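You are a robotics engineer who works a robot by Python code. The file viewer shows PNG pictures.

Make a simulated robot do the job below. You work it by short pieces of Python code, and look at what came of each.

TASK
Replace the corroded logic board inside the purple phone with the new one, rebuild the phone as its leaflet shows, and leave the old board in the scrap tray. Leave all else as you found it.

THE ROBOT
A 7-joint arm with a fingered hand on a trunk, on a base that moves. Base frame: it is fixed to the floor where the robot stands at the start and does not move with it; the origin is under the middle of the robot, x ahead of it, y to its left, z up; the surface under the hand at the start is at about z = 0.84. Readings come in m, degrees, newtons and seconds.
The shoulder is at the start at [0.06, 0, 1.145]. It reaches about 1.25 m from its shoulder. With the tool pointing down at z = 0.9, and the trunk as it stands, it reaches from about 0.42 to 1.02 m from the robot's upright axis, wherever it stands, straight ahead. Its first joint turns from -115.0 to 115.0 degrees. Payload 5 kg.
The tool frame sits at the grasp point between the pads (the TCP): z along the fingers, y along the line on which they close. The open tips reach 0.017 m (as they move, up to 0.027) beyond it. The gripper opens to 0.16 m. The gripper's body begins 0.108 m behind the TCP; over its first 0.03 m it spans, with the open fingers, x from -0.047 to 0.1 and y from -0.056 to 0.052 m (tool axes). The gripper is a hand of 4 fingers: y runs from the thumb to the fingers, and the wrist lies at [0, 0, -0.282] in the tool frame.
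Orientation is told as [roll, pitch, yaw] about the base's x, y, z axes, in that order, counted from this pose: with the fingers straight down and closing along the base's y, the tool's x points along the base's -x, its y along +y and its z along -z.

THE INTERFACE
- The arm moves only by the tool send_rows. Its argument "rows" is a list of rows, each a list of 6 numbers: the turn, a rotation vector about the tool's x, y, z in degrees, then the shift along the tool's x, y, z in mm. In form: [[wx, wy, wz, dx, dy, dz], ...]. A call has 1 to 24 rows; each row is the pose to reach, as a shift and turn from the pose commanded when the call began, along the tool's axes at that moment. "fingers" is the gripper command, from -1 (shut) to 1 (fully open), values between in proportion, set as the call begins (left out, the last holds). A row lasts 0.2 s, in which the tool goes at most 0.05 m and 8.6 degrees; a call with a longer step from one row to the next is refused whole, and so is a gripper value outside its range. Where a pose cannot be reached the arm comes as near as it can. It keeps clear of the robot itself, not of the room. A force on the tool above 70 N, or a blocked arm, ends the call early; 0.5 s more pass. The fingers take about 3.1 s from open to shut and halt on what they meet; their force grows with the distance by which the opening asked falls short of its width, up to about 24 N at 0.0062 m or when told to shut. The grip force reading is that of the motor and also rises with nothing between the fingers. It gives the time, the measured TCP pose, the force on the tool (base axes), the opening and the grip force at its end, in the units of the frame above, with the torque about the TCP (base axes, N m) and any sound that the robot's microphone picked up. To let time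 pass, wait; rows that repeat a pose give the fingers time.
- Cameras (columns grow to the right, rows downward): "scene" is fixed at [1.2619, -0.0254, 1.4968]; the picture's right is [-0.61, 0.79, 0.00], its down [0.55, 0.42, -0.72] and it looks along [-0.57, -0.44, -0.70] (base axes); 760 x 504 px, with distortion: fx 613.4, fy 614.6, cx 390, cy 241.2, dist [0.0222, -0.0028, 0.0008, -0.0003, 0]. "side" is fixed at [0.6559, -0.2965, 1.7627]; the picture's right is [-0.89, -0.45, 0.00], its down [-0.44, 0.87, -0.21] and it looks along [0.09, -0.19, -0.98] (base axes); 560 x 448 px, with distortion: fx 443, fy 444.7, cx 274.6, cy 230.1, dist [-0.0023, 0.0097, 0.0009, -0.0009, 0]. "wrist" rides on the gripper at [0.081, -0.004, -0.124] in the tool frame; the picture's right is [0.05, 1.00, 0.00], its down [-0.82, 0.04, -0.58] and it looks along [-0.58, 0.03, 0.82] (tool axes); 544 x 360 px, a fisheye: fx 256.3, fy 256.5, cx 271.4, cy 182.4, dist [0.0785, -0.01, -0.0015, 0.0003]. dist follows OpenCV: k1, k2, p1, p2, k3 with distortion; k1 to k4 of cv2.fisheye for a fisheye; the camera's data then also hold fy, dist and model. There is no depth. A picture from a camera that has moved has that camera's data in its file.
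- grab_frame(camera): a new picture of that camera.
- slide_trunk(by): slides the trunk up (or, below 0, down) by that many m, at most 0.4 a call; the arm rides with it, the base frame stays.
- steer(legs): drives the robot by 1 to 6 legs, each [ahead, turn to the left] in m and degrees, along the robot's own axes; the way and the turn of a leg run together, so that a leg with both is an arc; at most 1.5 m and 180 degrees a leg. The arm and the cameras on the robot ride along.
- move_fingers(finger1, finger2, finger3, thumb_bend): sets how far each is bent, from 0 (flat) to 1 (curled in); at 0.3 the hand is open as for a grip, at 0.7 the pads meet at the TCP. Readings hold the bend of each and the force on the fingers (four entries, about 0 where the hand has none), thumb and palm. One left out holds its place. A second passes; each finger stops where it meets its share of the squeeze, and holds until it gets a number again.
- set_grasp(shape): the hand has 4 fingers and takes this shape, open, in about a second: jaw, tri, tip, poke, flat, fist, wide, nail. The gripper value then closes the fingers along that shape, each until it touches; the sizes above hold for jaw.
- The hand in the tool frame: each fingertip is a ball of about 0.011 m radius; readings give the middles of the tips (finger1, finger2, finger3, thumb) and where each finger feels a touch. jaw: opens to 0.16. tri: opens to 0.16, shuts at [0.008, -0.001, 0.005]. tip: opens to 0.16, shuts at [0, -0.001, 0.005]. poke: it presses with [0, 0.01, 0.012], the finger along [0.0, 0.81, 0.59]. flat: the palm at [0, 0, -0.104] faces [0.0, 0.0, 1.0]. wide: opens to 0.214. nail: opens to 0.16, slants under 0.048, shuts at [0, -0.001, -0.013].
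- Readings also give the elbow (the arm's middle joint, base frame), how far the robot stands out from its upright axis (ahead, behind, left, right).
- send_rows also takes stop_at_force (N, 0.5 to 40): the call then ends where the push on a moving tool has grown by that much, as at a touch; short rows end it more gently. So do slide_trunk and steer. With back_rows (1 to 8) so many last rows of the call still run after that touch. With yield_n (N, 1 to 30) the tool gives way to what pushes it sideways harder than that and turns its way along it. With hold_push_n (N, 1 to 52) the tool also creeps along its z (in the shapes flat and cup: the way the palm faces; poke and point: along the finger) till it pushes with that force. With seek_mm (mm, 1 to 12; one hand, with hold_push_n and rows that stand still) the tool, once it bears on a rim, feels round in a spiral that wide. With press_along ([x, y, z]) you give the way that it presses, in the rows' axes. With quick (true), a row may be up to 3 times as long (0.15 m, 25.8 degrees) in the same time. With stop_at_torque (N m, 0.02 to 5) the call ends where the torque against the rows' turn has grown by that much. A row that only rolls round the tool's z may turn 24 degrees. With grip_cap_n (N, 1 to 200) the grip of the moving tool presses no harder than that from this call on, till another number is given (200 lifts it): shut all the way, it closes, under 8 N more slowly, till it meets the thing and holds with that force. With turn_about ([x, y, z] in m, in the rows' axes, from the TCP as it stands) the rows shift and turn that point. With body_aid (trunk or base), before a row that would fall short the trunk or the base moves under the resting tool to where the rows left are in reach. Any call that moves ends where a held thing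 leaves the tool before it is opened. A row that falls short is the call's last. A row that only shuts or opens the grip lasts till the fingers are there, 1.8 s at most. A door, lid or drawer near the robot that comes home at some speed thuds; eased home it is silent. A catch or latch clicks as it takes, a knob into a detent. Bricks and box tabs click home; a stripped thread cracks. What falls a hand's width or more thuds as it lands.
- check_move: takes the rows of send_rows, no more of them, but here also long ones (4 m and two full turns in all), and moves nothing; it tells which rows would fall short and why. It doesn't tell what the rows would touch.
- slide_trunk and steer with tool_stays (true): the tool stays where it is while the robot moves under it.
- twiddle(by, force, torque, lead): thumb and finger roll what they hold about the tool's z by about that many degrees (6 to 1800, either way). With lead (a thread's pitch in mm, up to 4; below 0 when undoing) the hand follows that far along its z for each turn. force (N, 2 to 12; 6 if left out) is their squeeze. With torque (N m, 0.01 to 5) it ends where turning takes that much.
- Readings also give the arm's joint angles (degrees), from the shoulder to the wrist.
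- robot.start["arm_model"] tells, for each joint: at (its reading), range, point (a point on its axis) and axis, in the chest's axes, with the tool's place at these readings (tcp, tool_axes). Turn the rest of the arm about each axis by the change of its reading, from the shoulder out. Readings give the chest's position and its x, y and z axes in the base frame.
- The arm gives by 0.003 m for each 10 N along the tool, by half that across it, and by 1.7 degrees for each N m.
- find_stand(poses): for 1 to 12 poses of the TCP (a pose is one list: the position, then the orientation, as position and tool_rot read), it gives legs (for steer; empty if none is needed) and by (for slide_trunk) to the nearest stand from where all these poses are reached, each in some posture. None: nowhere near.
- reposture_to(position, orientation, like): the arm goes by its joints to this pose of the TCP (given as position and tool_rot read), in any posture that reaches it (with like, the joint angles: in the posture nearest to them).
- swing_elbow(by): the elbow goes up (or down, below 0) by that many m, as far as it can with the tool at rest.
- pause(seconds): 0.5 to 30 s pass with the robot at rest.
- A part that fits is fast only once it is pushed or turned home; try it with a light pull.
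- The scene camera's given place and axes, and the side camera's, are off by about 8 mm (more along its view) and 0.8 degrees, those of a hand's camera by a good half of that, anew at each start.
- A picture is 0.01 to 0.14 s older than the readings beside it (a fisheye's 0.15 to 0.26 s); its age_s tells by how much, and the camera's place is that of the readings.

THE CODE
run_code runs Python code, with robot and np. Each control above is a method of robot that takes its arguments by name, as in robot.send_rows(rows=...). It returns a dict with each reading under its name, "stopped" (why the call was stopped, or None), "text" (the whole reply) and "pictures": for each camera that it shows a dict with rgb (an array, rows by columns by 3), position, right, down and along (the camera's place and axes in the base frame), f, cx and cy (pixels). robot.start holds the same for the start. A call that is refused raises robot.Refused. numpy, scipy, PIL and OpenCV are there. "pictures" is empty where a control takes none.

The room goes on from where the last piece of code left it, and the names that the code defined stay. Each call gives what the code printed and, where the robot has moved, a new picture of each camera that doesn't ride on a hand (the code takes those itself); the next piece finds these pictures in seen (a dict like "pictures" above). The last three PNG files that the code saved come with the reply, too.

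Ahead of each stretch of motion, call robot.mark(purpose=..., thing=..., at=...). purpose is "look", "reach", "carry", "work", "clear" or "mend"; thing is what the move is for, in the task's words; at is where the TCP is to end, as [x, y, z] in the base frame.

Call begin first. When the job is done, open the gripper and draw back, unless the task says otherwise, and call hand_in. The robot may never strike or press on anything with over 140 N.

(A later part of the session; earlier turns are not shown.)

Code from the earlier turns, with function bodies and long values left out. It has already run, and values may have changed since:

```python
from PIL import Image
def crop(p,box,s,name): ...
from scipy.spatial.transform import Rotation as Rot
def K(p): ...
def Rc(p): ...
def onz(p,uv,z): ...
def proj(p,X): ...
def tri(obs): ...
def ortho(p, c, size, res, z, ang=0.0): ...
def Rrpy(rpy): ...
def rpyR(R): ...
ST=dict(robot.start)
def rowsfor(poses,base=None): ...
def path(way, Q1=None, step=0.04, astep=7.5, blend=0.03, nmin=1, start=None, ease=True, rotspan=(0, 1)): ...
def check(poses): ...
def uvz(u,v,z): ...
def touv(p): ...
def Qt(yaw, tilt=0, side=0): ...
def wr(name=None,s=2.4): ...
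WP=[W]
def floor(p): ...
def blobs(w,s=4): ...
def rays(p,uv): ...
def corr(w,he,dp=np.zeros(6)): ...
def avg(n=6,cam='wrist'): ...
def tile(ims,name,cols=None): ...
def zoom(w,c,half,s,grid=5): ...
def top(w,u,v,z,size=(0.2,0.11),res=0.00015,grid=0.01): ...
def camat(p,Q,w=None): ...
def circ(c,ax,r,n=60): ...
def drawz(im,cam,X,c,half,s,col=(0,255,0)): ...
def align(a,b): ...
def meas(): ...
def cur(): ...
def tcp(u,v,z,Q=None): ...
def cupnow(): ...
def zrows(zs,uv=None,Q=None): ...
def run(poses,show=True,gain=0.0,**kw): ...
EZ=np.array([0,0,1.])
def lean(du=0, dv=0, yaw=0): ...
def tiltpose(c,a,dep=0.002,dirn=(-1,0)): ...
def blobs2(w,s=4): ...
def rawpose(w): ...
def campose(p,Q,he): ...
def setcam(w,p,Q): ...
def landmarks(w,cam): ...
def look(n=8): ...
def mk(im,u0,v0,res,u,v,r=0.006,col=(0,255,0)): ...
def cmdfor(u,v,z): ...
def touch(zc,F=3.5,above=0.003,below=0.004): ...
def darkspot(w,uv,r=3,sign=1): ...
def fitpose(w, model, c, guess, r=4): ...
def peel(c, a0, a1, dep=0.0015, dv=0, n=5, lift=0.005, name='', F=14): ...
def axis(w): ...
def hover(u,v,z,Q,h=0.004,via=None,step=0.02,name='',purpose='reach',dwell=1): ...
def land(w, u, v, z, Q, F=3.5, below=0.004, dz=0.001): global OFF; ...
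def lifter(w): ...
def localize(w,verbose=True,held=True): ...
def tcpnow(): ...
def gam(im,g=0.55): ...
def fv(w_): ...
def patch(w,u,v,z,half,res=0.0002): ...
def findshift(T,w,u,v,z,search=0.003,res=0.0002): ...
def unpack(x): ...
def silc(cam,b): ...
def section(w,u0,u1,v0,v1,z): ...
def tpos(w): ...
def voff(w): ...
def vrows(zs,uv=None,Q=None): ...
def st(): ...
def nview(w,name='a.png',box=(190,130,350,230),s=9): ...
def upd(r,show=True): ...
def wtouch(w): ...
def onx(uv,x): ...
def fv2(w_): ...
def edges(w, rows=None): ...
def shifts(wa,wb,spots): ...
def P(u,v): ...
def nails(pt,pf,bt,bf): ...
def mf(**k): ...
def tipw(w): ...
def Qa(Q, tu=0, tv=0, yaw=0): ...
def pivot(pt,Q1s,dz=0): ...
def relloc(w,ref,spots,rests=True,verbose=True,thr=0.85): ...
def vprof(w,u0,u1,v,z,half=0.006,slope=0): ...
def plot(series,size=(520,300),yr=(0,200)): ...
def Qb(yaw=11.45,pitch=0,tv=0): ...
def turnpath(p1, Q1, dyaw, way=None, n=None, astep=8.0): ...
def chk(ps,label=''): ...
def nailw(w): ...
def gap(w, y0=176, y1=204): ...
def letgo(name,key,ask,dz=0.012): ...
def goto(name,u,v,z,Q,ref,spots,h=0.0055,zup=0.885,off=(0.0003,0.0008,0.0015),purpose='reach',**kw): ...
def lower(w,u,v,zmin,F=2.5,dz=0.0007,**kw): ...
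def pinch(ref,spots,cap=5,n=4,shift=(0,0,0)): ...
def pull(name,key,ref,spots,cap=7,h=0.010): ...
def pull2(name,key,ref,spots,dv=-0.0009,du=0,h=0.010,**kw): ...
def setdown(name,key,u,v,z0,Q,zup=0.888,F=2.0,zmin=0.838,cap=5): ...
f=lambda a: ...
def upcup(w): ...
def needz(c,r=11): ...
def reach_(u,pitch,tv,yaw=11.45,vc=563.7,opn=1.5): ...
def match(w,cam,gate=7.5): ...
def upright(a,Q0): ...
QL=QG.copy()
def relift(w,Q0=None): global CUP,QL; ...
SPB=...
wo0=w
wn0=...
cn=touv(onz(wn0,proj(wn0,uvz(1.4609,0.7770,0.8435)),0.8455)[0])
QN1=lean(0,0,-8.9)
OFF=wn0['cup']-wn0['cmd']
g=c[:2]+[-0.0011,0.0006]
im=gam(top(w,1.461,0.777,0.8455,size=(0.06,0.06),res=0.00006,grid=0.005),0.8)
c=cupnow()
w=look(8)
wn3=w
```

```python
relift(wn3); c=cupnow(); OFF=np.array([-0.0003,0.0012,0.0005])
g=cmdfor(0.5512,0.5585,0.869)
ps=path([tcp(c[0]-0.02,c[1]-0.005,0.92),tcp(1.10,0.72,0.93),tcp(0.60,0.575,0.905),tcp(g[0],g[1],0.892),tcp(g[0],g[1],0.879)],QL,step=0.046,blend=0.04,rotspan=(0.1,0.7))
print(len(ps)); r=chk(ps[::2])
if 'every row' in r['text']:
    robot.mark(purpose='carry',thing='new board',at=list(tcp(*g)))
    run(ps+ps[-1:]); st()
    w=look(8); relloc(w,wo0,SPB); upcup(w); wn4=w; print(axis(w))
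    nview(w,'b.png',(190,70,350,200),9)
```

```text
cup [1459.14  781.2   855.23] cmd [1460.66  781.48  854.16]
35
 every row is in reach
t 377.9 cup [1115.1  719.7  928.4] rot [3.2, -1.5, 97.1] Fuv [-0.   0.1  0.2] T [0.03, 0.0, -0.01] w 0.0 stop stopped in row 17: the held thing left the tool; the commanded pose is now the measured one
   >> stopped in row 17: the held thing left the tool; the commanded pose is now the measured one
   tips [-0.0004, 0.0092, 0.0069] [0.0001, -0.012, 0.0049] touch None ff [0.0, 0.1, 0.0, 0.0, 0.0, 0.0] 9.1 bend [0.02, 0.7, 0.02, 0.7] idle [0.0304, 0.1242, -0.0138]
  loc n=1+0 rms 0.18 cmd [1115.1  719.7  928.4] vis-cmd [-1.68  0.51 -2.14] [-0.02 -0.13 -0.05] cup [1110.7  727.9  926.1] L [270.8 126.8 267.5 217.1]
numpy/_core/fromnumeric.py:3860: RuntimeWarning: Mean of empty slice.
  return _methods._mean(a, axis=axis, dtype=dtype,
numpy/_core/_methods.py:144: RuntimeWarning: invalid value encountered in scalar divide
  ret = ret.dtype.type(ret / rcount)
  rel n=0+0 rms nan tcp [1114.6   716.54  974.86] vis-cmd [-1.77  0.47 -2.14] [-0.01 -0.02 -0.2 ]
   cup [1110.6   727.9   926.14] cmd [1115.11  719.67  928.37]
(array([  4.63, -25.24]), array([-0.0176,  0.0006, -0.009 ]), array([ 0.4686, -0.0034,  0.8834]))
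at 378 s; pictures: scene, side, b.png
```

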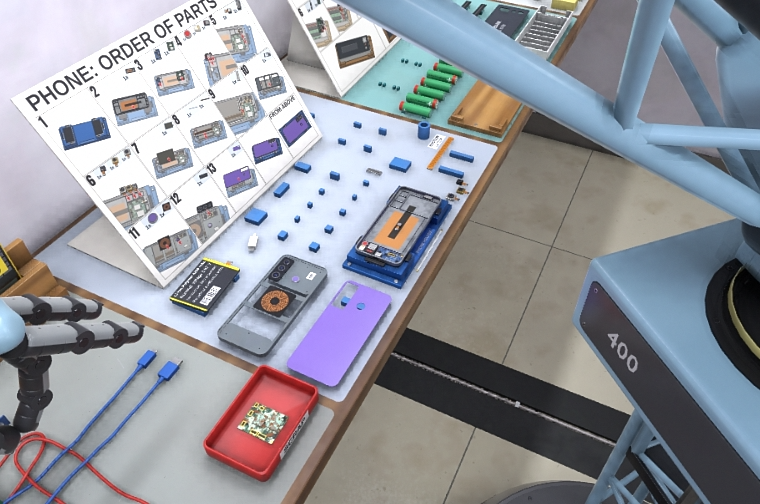

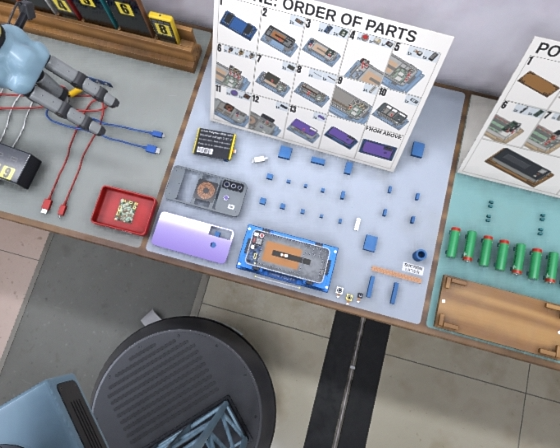

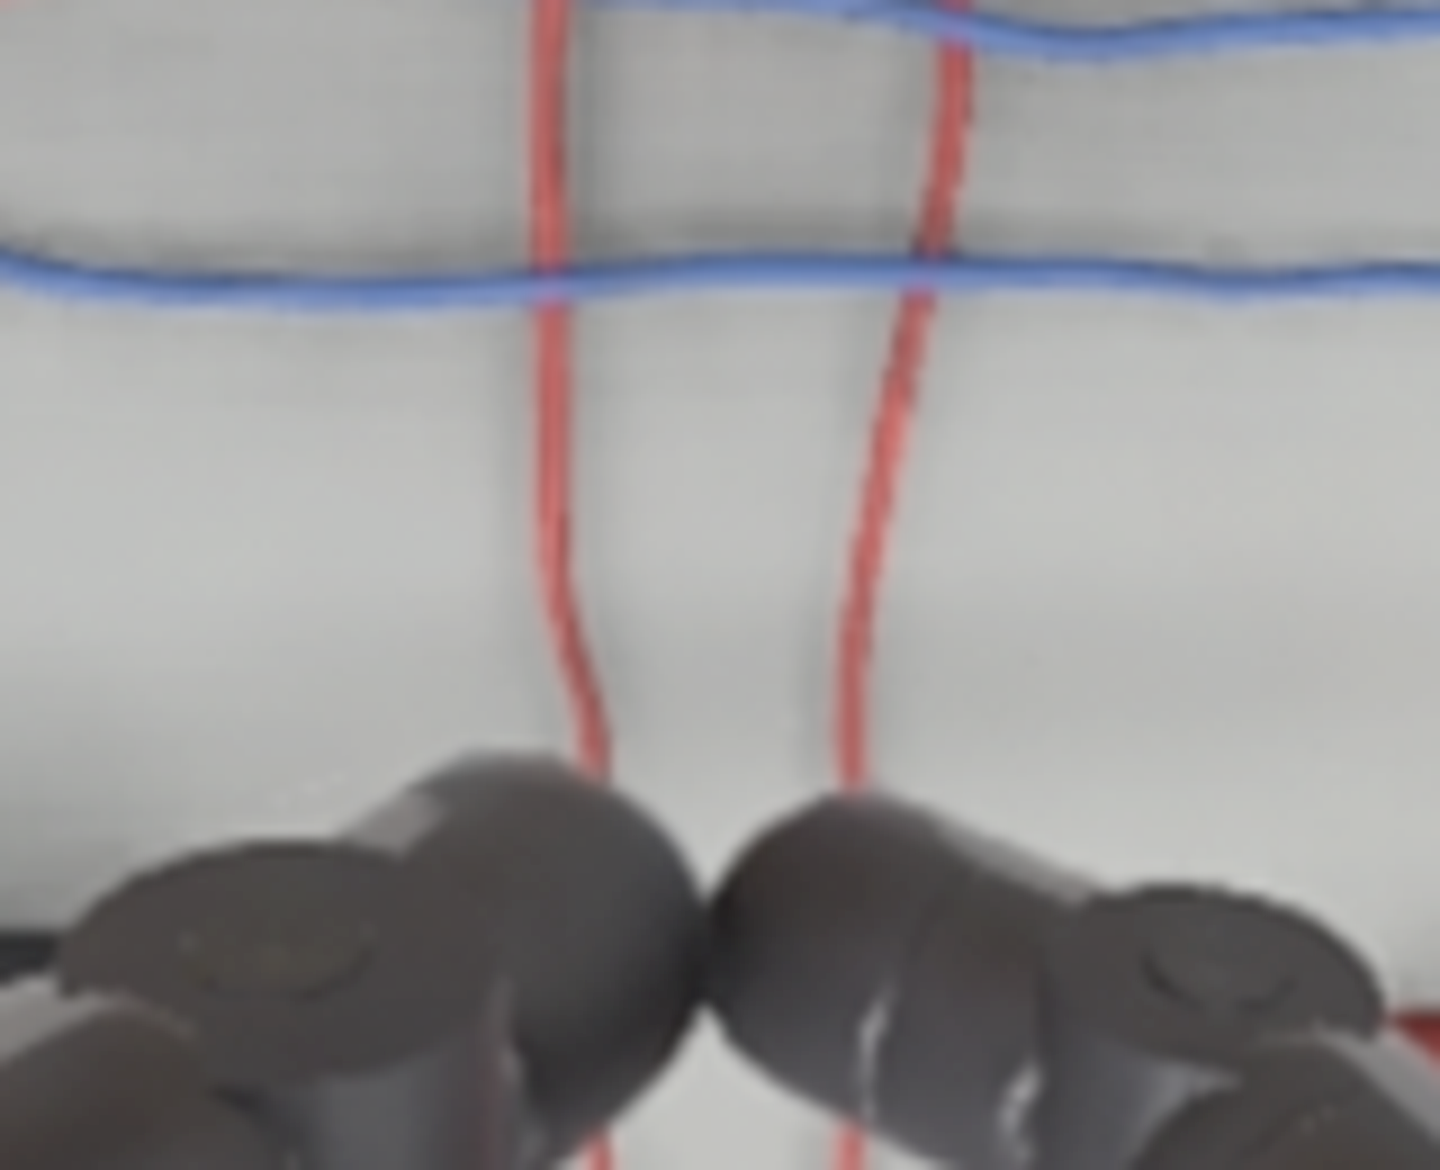

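```python
HELD=False; CUP=np.zeros(3)
print(ST['text'][:700])
w=look(8); wd0=w; crop(w,(0,0,544,360),2.8,'a.png')
sd=avg(6,'side'); crop(sd,(0,20,180,200),8,'b.png')
sc=avg(4,'scene'); crop(sc,(0,280,300,504),5,'c.png')
```

```text
clock: 377.9
position: [1.2363, -0.4802, 0.977]
tool_rot: [3.2, -1.5, 97.1]
force: [0.0, -0.1, 0.2]
ft_torque: [0.03, 0.0, -0.01]
width: 0.0
finger_force: 9.1
shape: tip
bend: [0.02, 0.7, 0.02, 0.7]
finger forces: [0.0, 0.1, 0.0, 0.0, 0.0, 0.0]
fingertips: [[0.0304, 0.1242, -0.0138], [-0.0004, 0.0092, 0.0069], [-0.029, 0.1245, -0.0142], [0.0001, -0.012, 0.0049]]
joint angles: [-7.7, 49.5, -40.7, 102.9, 39.7, 46.1, 87.3]
elbow: [1.2174, -0.1387, 1.5622]
joints allow a turn about the tool's z of: [100.0, -340.0]
trunk travel left (down, up): [-0.62, 0.37]
robot x, y, heading: [0.8174, 0.093, -32.6]
stands out: [0.75, 0.31, 0.35, 0.375]
chest position: [0.8127, 0.0885, 1.2633]
chest axes: [[0.8
  loc n=1+0 rms 0.18 cmd [1116.4  716.1  977. ] vis-cmd [-1.77  0.47 -2.11] [-0.02 -0.13 -0.05]
at 378 s; pictures: a.png, b.png, c.png
```

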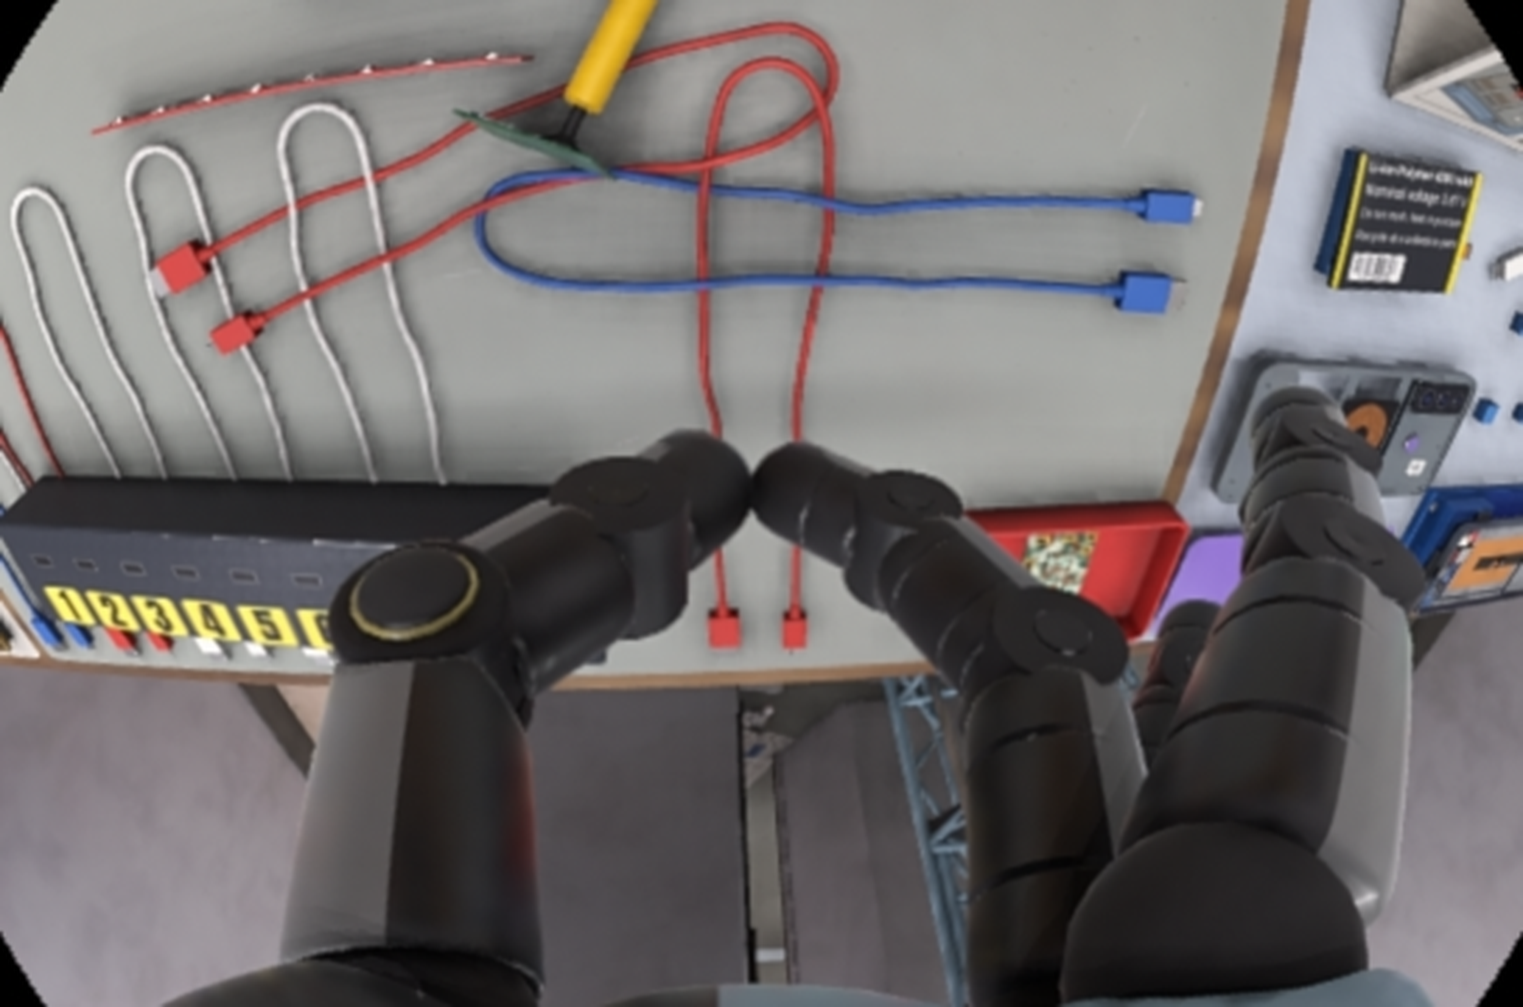

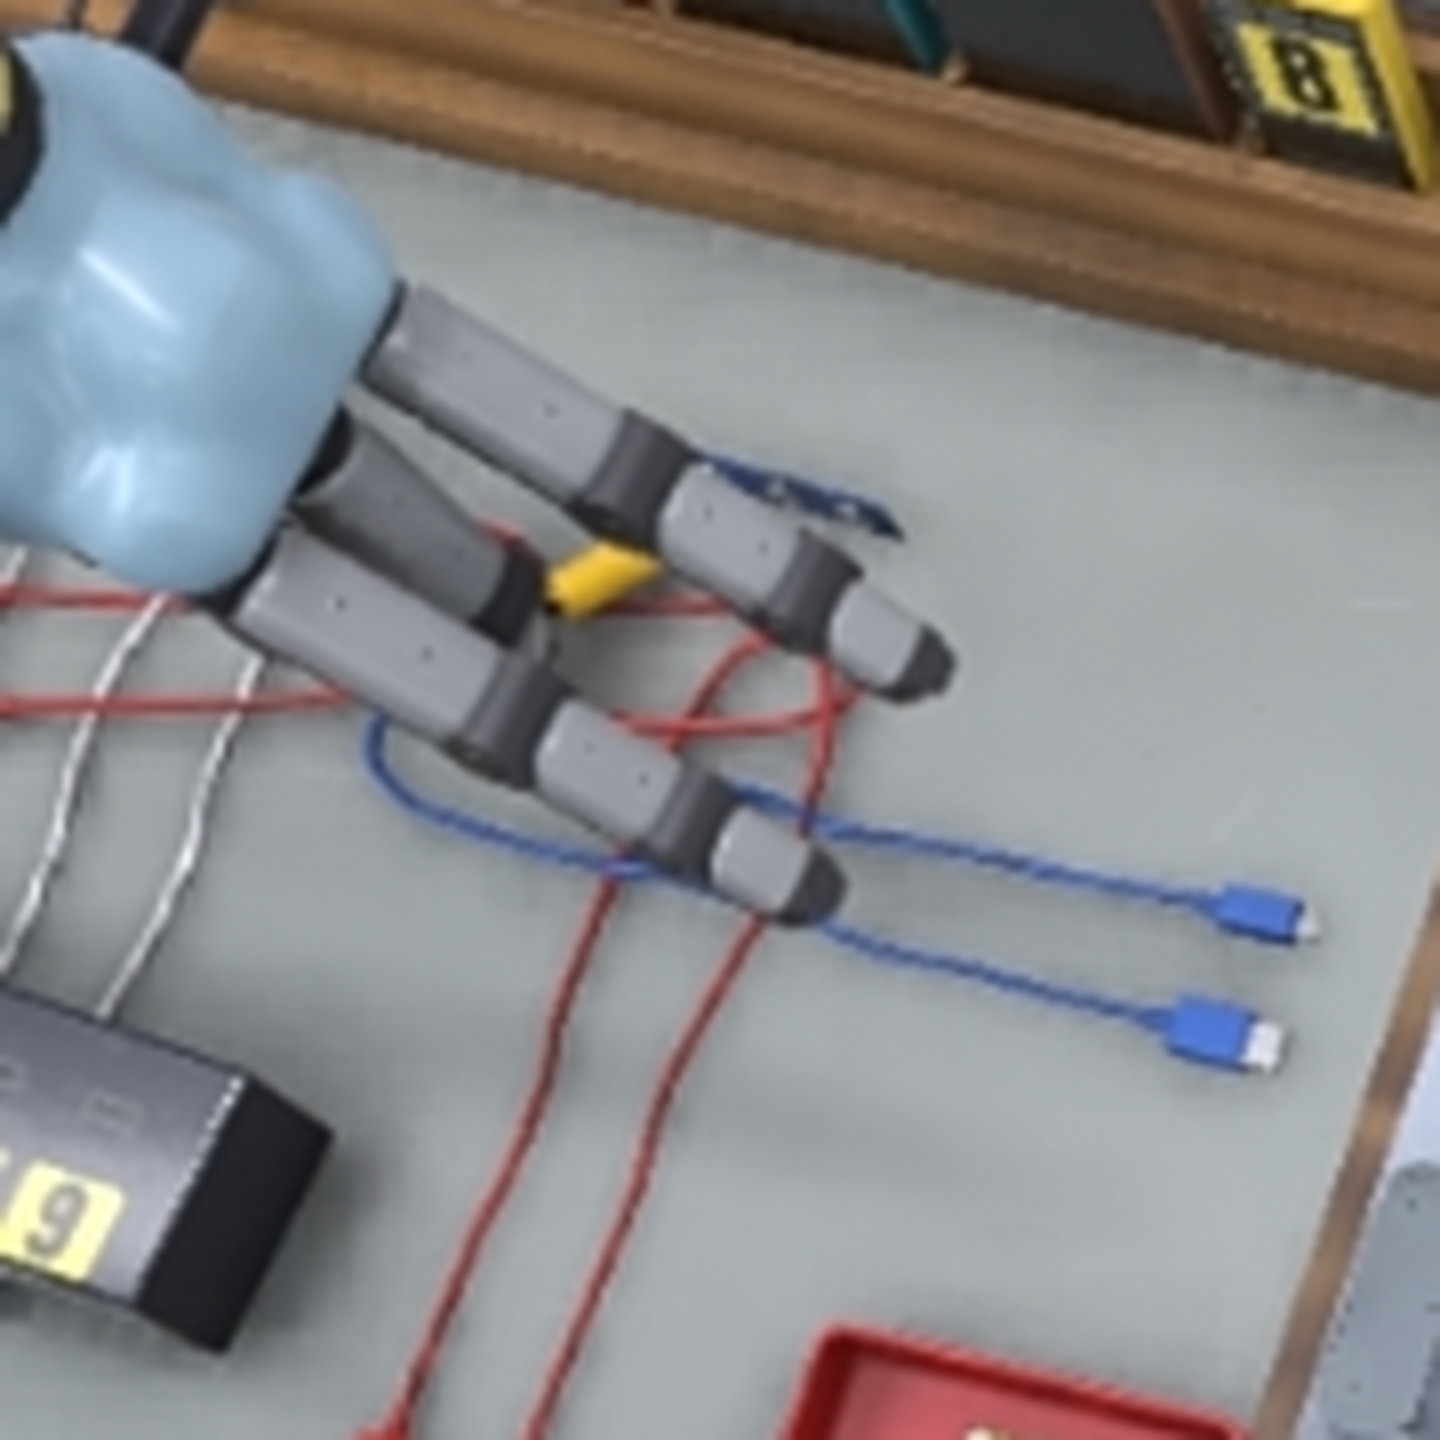

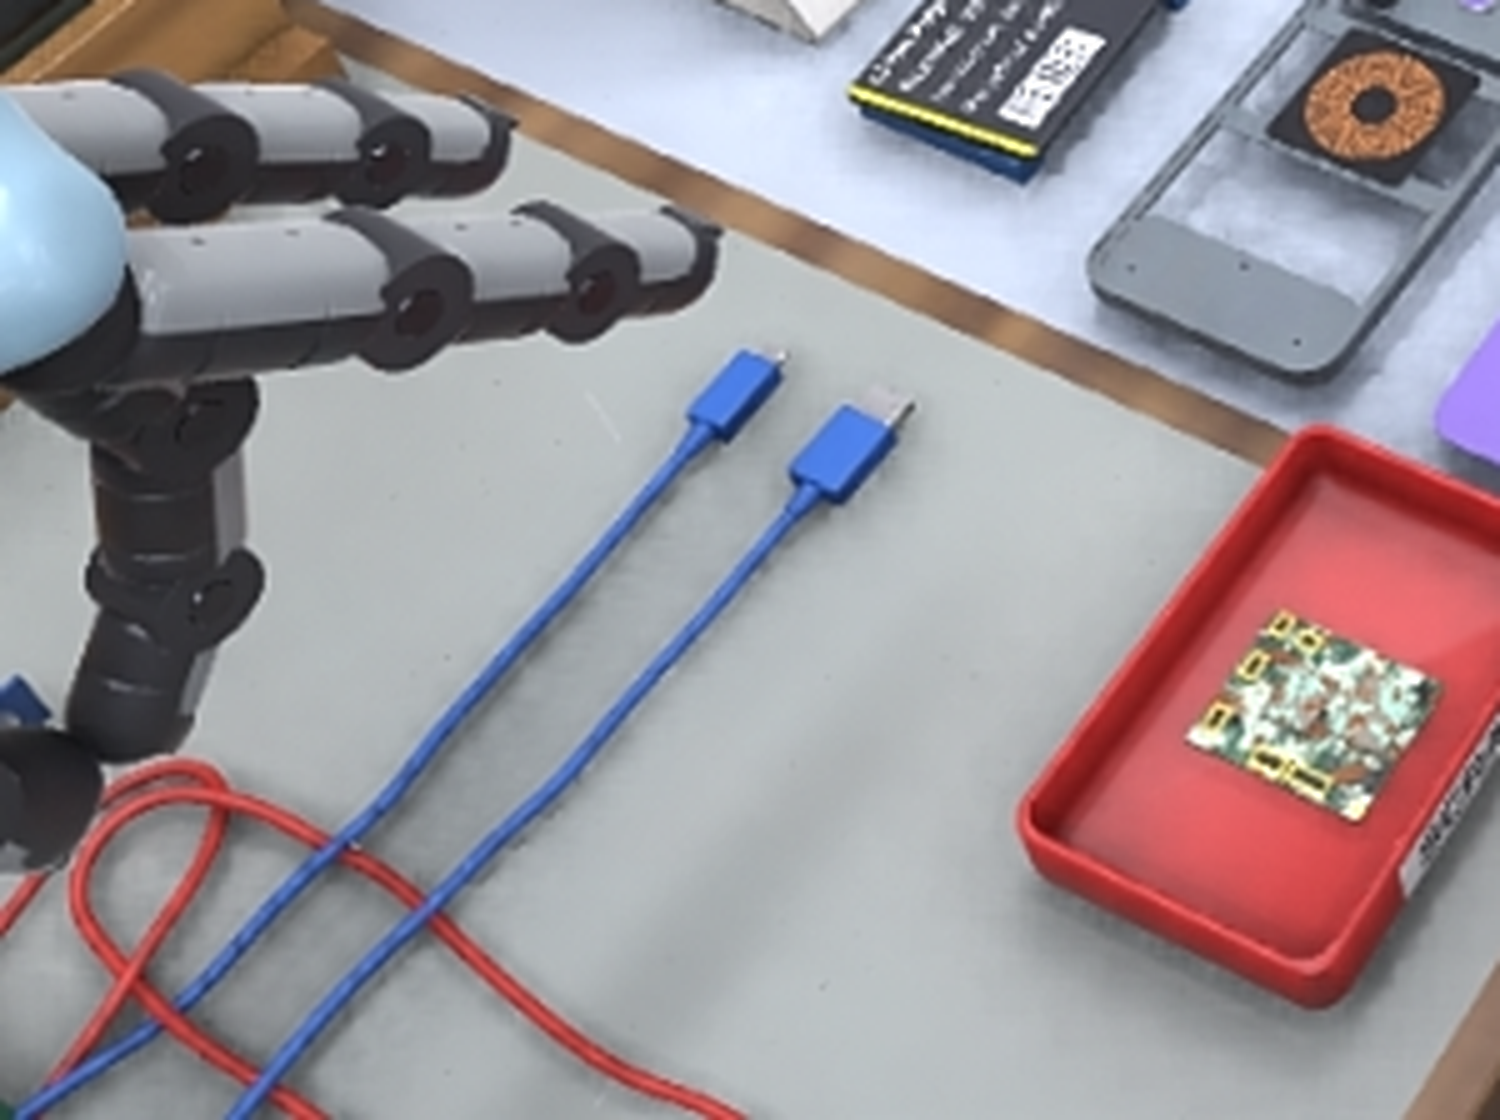

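```python
def px(x,y,s=2.8): return (x/s-.5,y/s-.5)
A_=touv(onz(wd0,px(583,100),0.858)[0]); B_=touv(onz(wd0,px(633,0),0.8505)[0]); print(A_,B_,(B_-A_)*1000)
print(touv(onz(sd,(565/8-.5,20+597/8-.5),0.858)[0]))
print('board',touv(onz(wd0,np.array([px(455,112),px(590,160)]),0.879)), touv(onz(wd0,np.array([px(615,175)]),0.842)))
am=robot.start['arm_model']; 
print([ (j['range']) for j in am['joints']] if 'joints' in am else am)
# rack: top corners of the leaning devices, from two earlier pictures
for a,b in [((197,395),(530,950)),((238,432),(592,963)),((262,250),(536,737)),((183,345),(493,885))]:
    X,e=tri([(WP[2],px(*a)),(WP[3],px(*b))]); print(touv(X).round(3),e)
crop(wd0,(140,0,260,80),12,'a.png')
```

```text
[1.1609 0.7886 0.858 ] [1.1439 0.8185 0.8505] [-17.0164  29.9732  -7.5   ]
[1.1571 0.7845 0.858 ]
board [[1.1955 0.791  0.879 ]
 [1.1569 0.7723 0.879 ]] [[1.1554 0.7609 0.842 ]]
{'at': [70.59, 23.19, 29.25, 112.15, -16.13, 47.96, -122.48], 'range': [[-112.0, 112.0], [-18.0, 155.0], [-147.0, 147.0], [2.0, 147.0], [-164.0, 164.0], [-115.0, 115.0], [-172.0, 172.0]], 'point': [[0.0665, 0.0185, -0.1041], [0.0671, 0.0203, -0.0041], [0.0876, -0.0328, 0.1344], [0.1666, -0.1828, 0.443], [0.2754, -0.269, 0.377], [0.4697, -0.4012, 0.1699], [0.4691, -0.4036, 0.0999]], 'axis': [[-0.0062, -0.0178, -0.9998], [0.9431, 0.3322, -0.0118], [0.1366, -0.3549, 0.9249], [0.6748, 0.7169, 0.1755], [0.6203, -0.422, -0.6612], [0.5371, 0.8428, -0.034], [-0.0091, -0.0345, -0.9994]], 'slides': [False, False, False, False, False, False, False], 'tcp': [0.4671, -0.411, -0.1117], 'tool_axes': [[-1.0, 0.0004, 0.0091], [0.0001, 0.9994, -0.0345], [-0.0091, -0.0345, -0.9994]]}
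[0.946 0.937 0.987] [array([0.7, 0.5]), array([-1.1, -0.3])]
[0.995 0.961 0.976] [array([0.1, 0. ]), array([-0.1, -0. ])]
[0.919 0.929 0.838] [array([-0.4, -0.4]), array([0.7, 0.3])]
[0.919 0.967 0.94 ] [array([0.4, 0.3]), array([-0.6, -0.2])]
at 378 s; pictures: a.png
```

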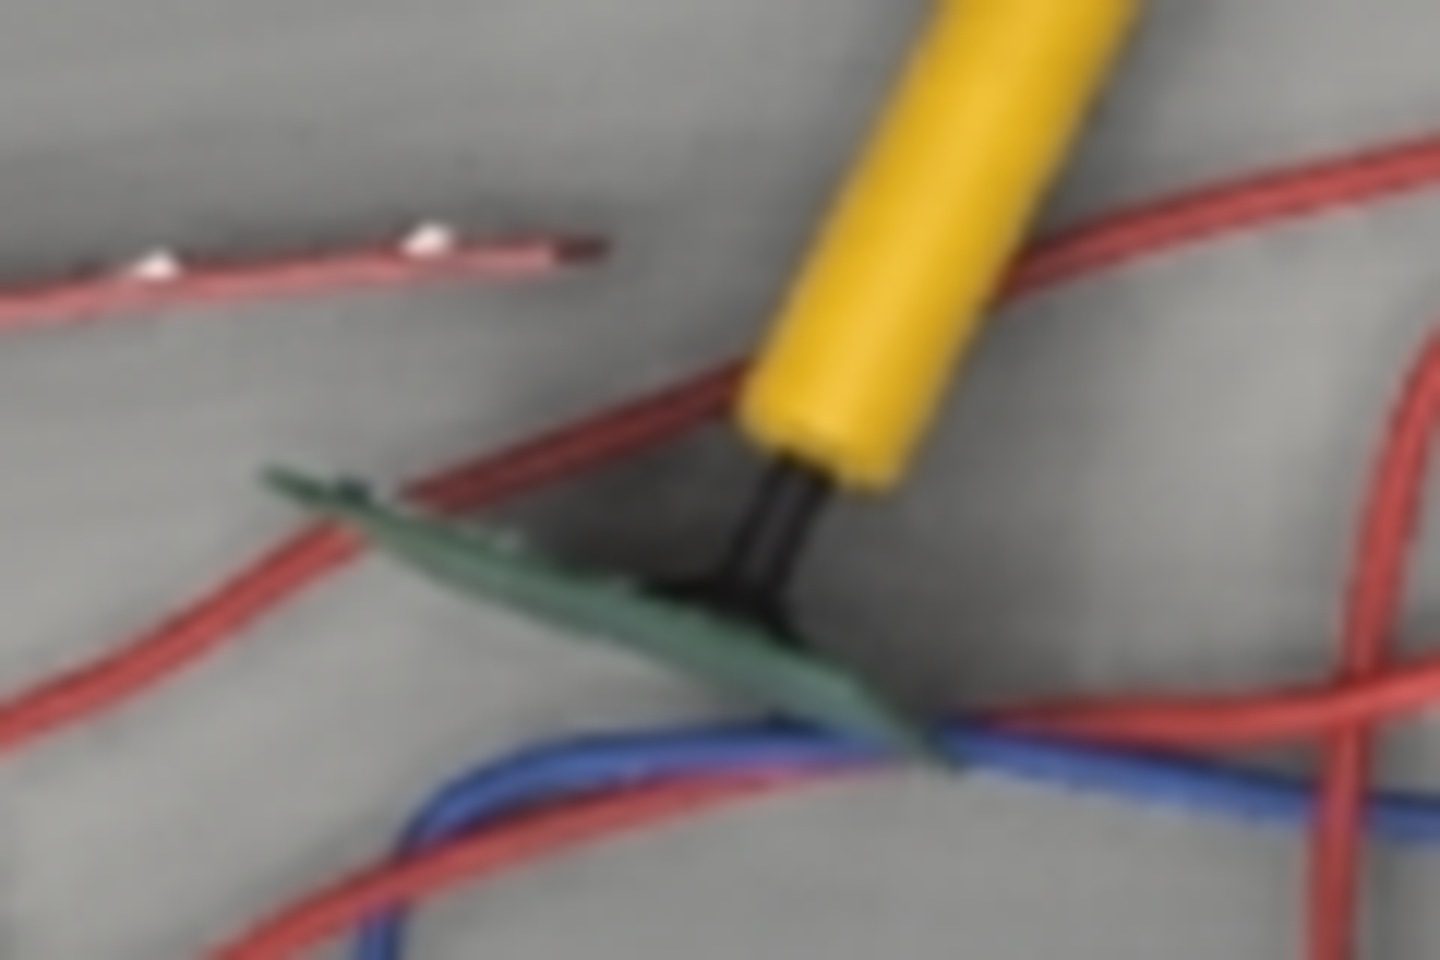

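```python
A_=np.array([1.1609,0.7886,0.858]); dL=np.array([-0.482,0.849,-0.212]); dL/=np.linalg.norm(dL)
PG=A_+dL*0.018; print('pinch',PG)
def Qp(yaw,pitch):
    # pitch>0 swings the fingers toward the camera's side (tool +x rises)
    return Qt(yaw)@Rot.from_euler('y',pitch,degrees=True).as_matrix()
QGR=Qp(71.85,-4); print(touv(QGR.T))
pg=uvz(PG[0],PG[1],0.862)
for yaw,(u,v) in [(71.85,(1.10,0.76)),(101.45,(1.08,0.76)),(131.45,(1.08,0.74)),(161.45,(1.08,0.72)),(191.45,(1.08,0.72)),(41.45,(1.06,0.76)),(11.45,(1.0,0.78))]:
    ps=[(pg+EZ*0.04,QGR),(pg,QGR),(pg+EZ*0.05,QGR)]
    for t in np.linspace(0,1,14)[1:]:
        ps.append(((1-t)*(pg+EZ*0.05)+t*uvz(u,v,0.91),Qp(71.85+(yaw-71.85)*t,-4+t*77)))
    ps.append((uvz(u,v,0.882),ps[-1][1]))
    r=robot.check_move(rows=rowsfor(ps)); print(yaw,touv(ps[-1][1][:,2]).round(2),r['text'][:420].replace('\n',' | '))
```

```text
pinch [1.1522 0.8039 0.8542]
[[-0.4927  0.8674 -0.0698]
 [-0.8695 -0.4939  0.    ]
 [ 0.0345 -0.0607 -0.9976]]
71.85 [-0.47  0.83 -0.29] would fall short: row 16, 17 (row 16: the arm would meet the robot's body; short by 0.003 m and 3.0 degrees; another posture of the arm reaches the last pose; with body_aid the robot looks for a place from which the rows are in reach) | fingertips at the last pose, as now bent (base frame): [[1.112, -0.483, 0.914], [1.217, -0.53, 0.879], [1.117, -0.466, 0.857], [1.238, -0.535, 0.88]]
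101.45 [ 0.    0.96 -0.29] every row is in reach | fingertips at the last pose, as now bent (base frame): [[1.086, -0.55, 0.914], [1.201, -0.539, 0.88], [1.082, -0.533, 0.857], [1.221, -0.533, 0.88]]
131.45 [ 0.48  0.83 -0.29] every row is in reach | fingertips at the last pose, as now bent (base frame): [[1.108, -0.589, 0.914], [1.202, -0.522, 0.88], [1.097, -0.576, 0.857], [1.217, -0.506, 0.88]]
161.45 [ 0.83  0.48 -0.29] every row is in reach | fingertips at the last pose, as now bent (base frame): [[1.156, -0.607, 0.914], [1.204, -0.502, 0.879], [1.14, -0.601, 0.857], [1.209, -0.481, 0.88]]
191.45 [ 0.96  0.   -0.29] every row is in reach | fingertips at the last pose, as now bent (base frame): [[1.22, -0.614, 0.914], [1.209, -0.499, 0.879], [1.203, -0.617, 0.857], [1.203, -0.478, 0.88]]
41.45 [-0.83  0.48 -0.29] would fall short: row 16, 17 (row 16: the arm would meet the robot's body; short by 0.01 m and 8.0 degrees; another posture of the arm reaches the last pose; with body_aid the robot looks for a place from which the rows are in reach) | fingertips at the last pose, as now bent (base frame): [[1.11, -0.438, 0.914], [1.178, -0.532, 0.879], [1.124, -0.426, 0.857], [1.193, -0.546, 0.88]]
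11.45 [-0.96  0.   -0.29] would fall short: row 14, 15, 16, 17 (row 14: the arm would meet the robot's body; short by 0.005 m and 3.0 degrees; another posture of the arm reaches the last pose; with body_aid the robot looks for a place from which the rows are in reach) | fingertips at the last pose, as now bent (base frame): [[1.114, -0.443, 0.914], [1.125, -0.558, 0.88], [1.131, -0.439, 0.857], [1.131, -0.578, 0.88]]
at 378 s; pictures: scene, side
```

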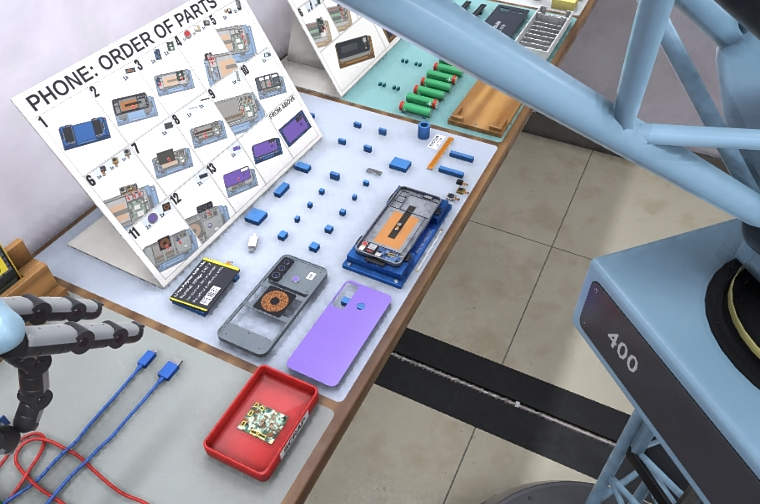

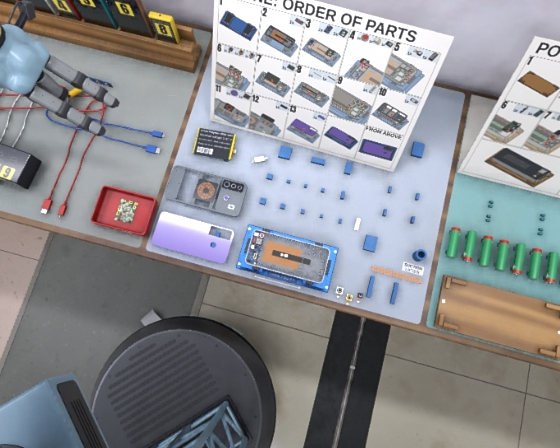

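```python
print('strip end',touv(onz(wd0,px(533,60),0.842)[0]),touv(onz(wd0,px(533,60),0.854)[0]))
print('hub',touv(onz(sd,np.array([(332/8-.5,20+1135/8-.5),(222/8-.5,20+1352/8-.5)]),0.842)))
QGR=Qp(71.85,-8)
robot.mark(purpose='mend',thing='suction lifter with the new board',at=list(uvz(PG[0],PG[1],0.863)))
ps=path([uvz(PG[0]-0.002,PG[1]-0.002,0.935),uvz(PG[0]-0.002,PG[1]-0.002,0.905)],QGR,step=0.025,blend=0.02)
r=run(ps+ps[-1:],fingers=fv(0.022),grip_cap_n=200); st()
w=look(8); wd1=w; crop(w,(0,0,544,360),2.8,'a.png'); nview(w,'b.png',(190,90,350,210),9)
crop(avg(6,'side'),(0,20,180,200),8,'c.png')
```

```text
strip end [1.1793 0.8026 0.842 ] [1.1764 0.8027 0.854 ]
hub [[1.1711 0.6228 0.842 ]
 [1.1768 0.5571 0.842 ]]
t 380.0 cup [1149.9  801.5  904.1] rot [-0.2, -8.0, 71.4] Fuv [-0.5 -0.4  0.2] T [0.02, -0.03, 0.02] w 0.0221 stop None
   meas-cmd [-0.3 -0.4 -0.9]
   tips [0.0004, 0.0214, 0.006] [-0.0002, -0.0243, 0.0042] touch None ff [0.1, 0.0, 0.1, 0.0, 0.0, 0.0] 0.0 bend [0.01, 0.65, 0.01, 0.64] idle [0.0292, 0.1252, -0.015]
  loc n=0+0 rms 0.00 cmd [1150.2  801.9  905. ] vis-cmd [-0.37 -0.48 -0.82] [ 0.03 -0.33 -0.31]
at 380 s; pictures: scene, side, a.png, b.png, c.png
```

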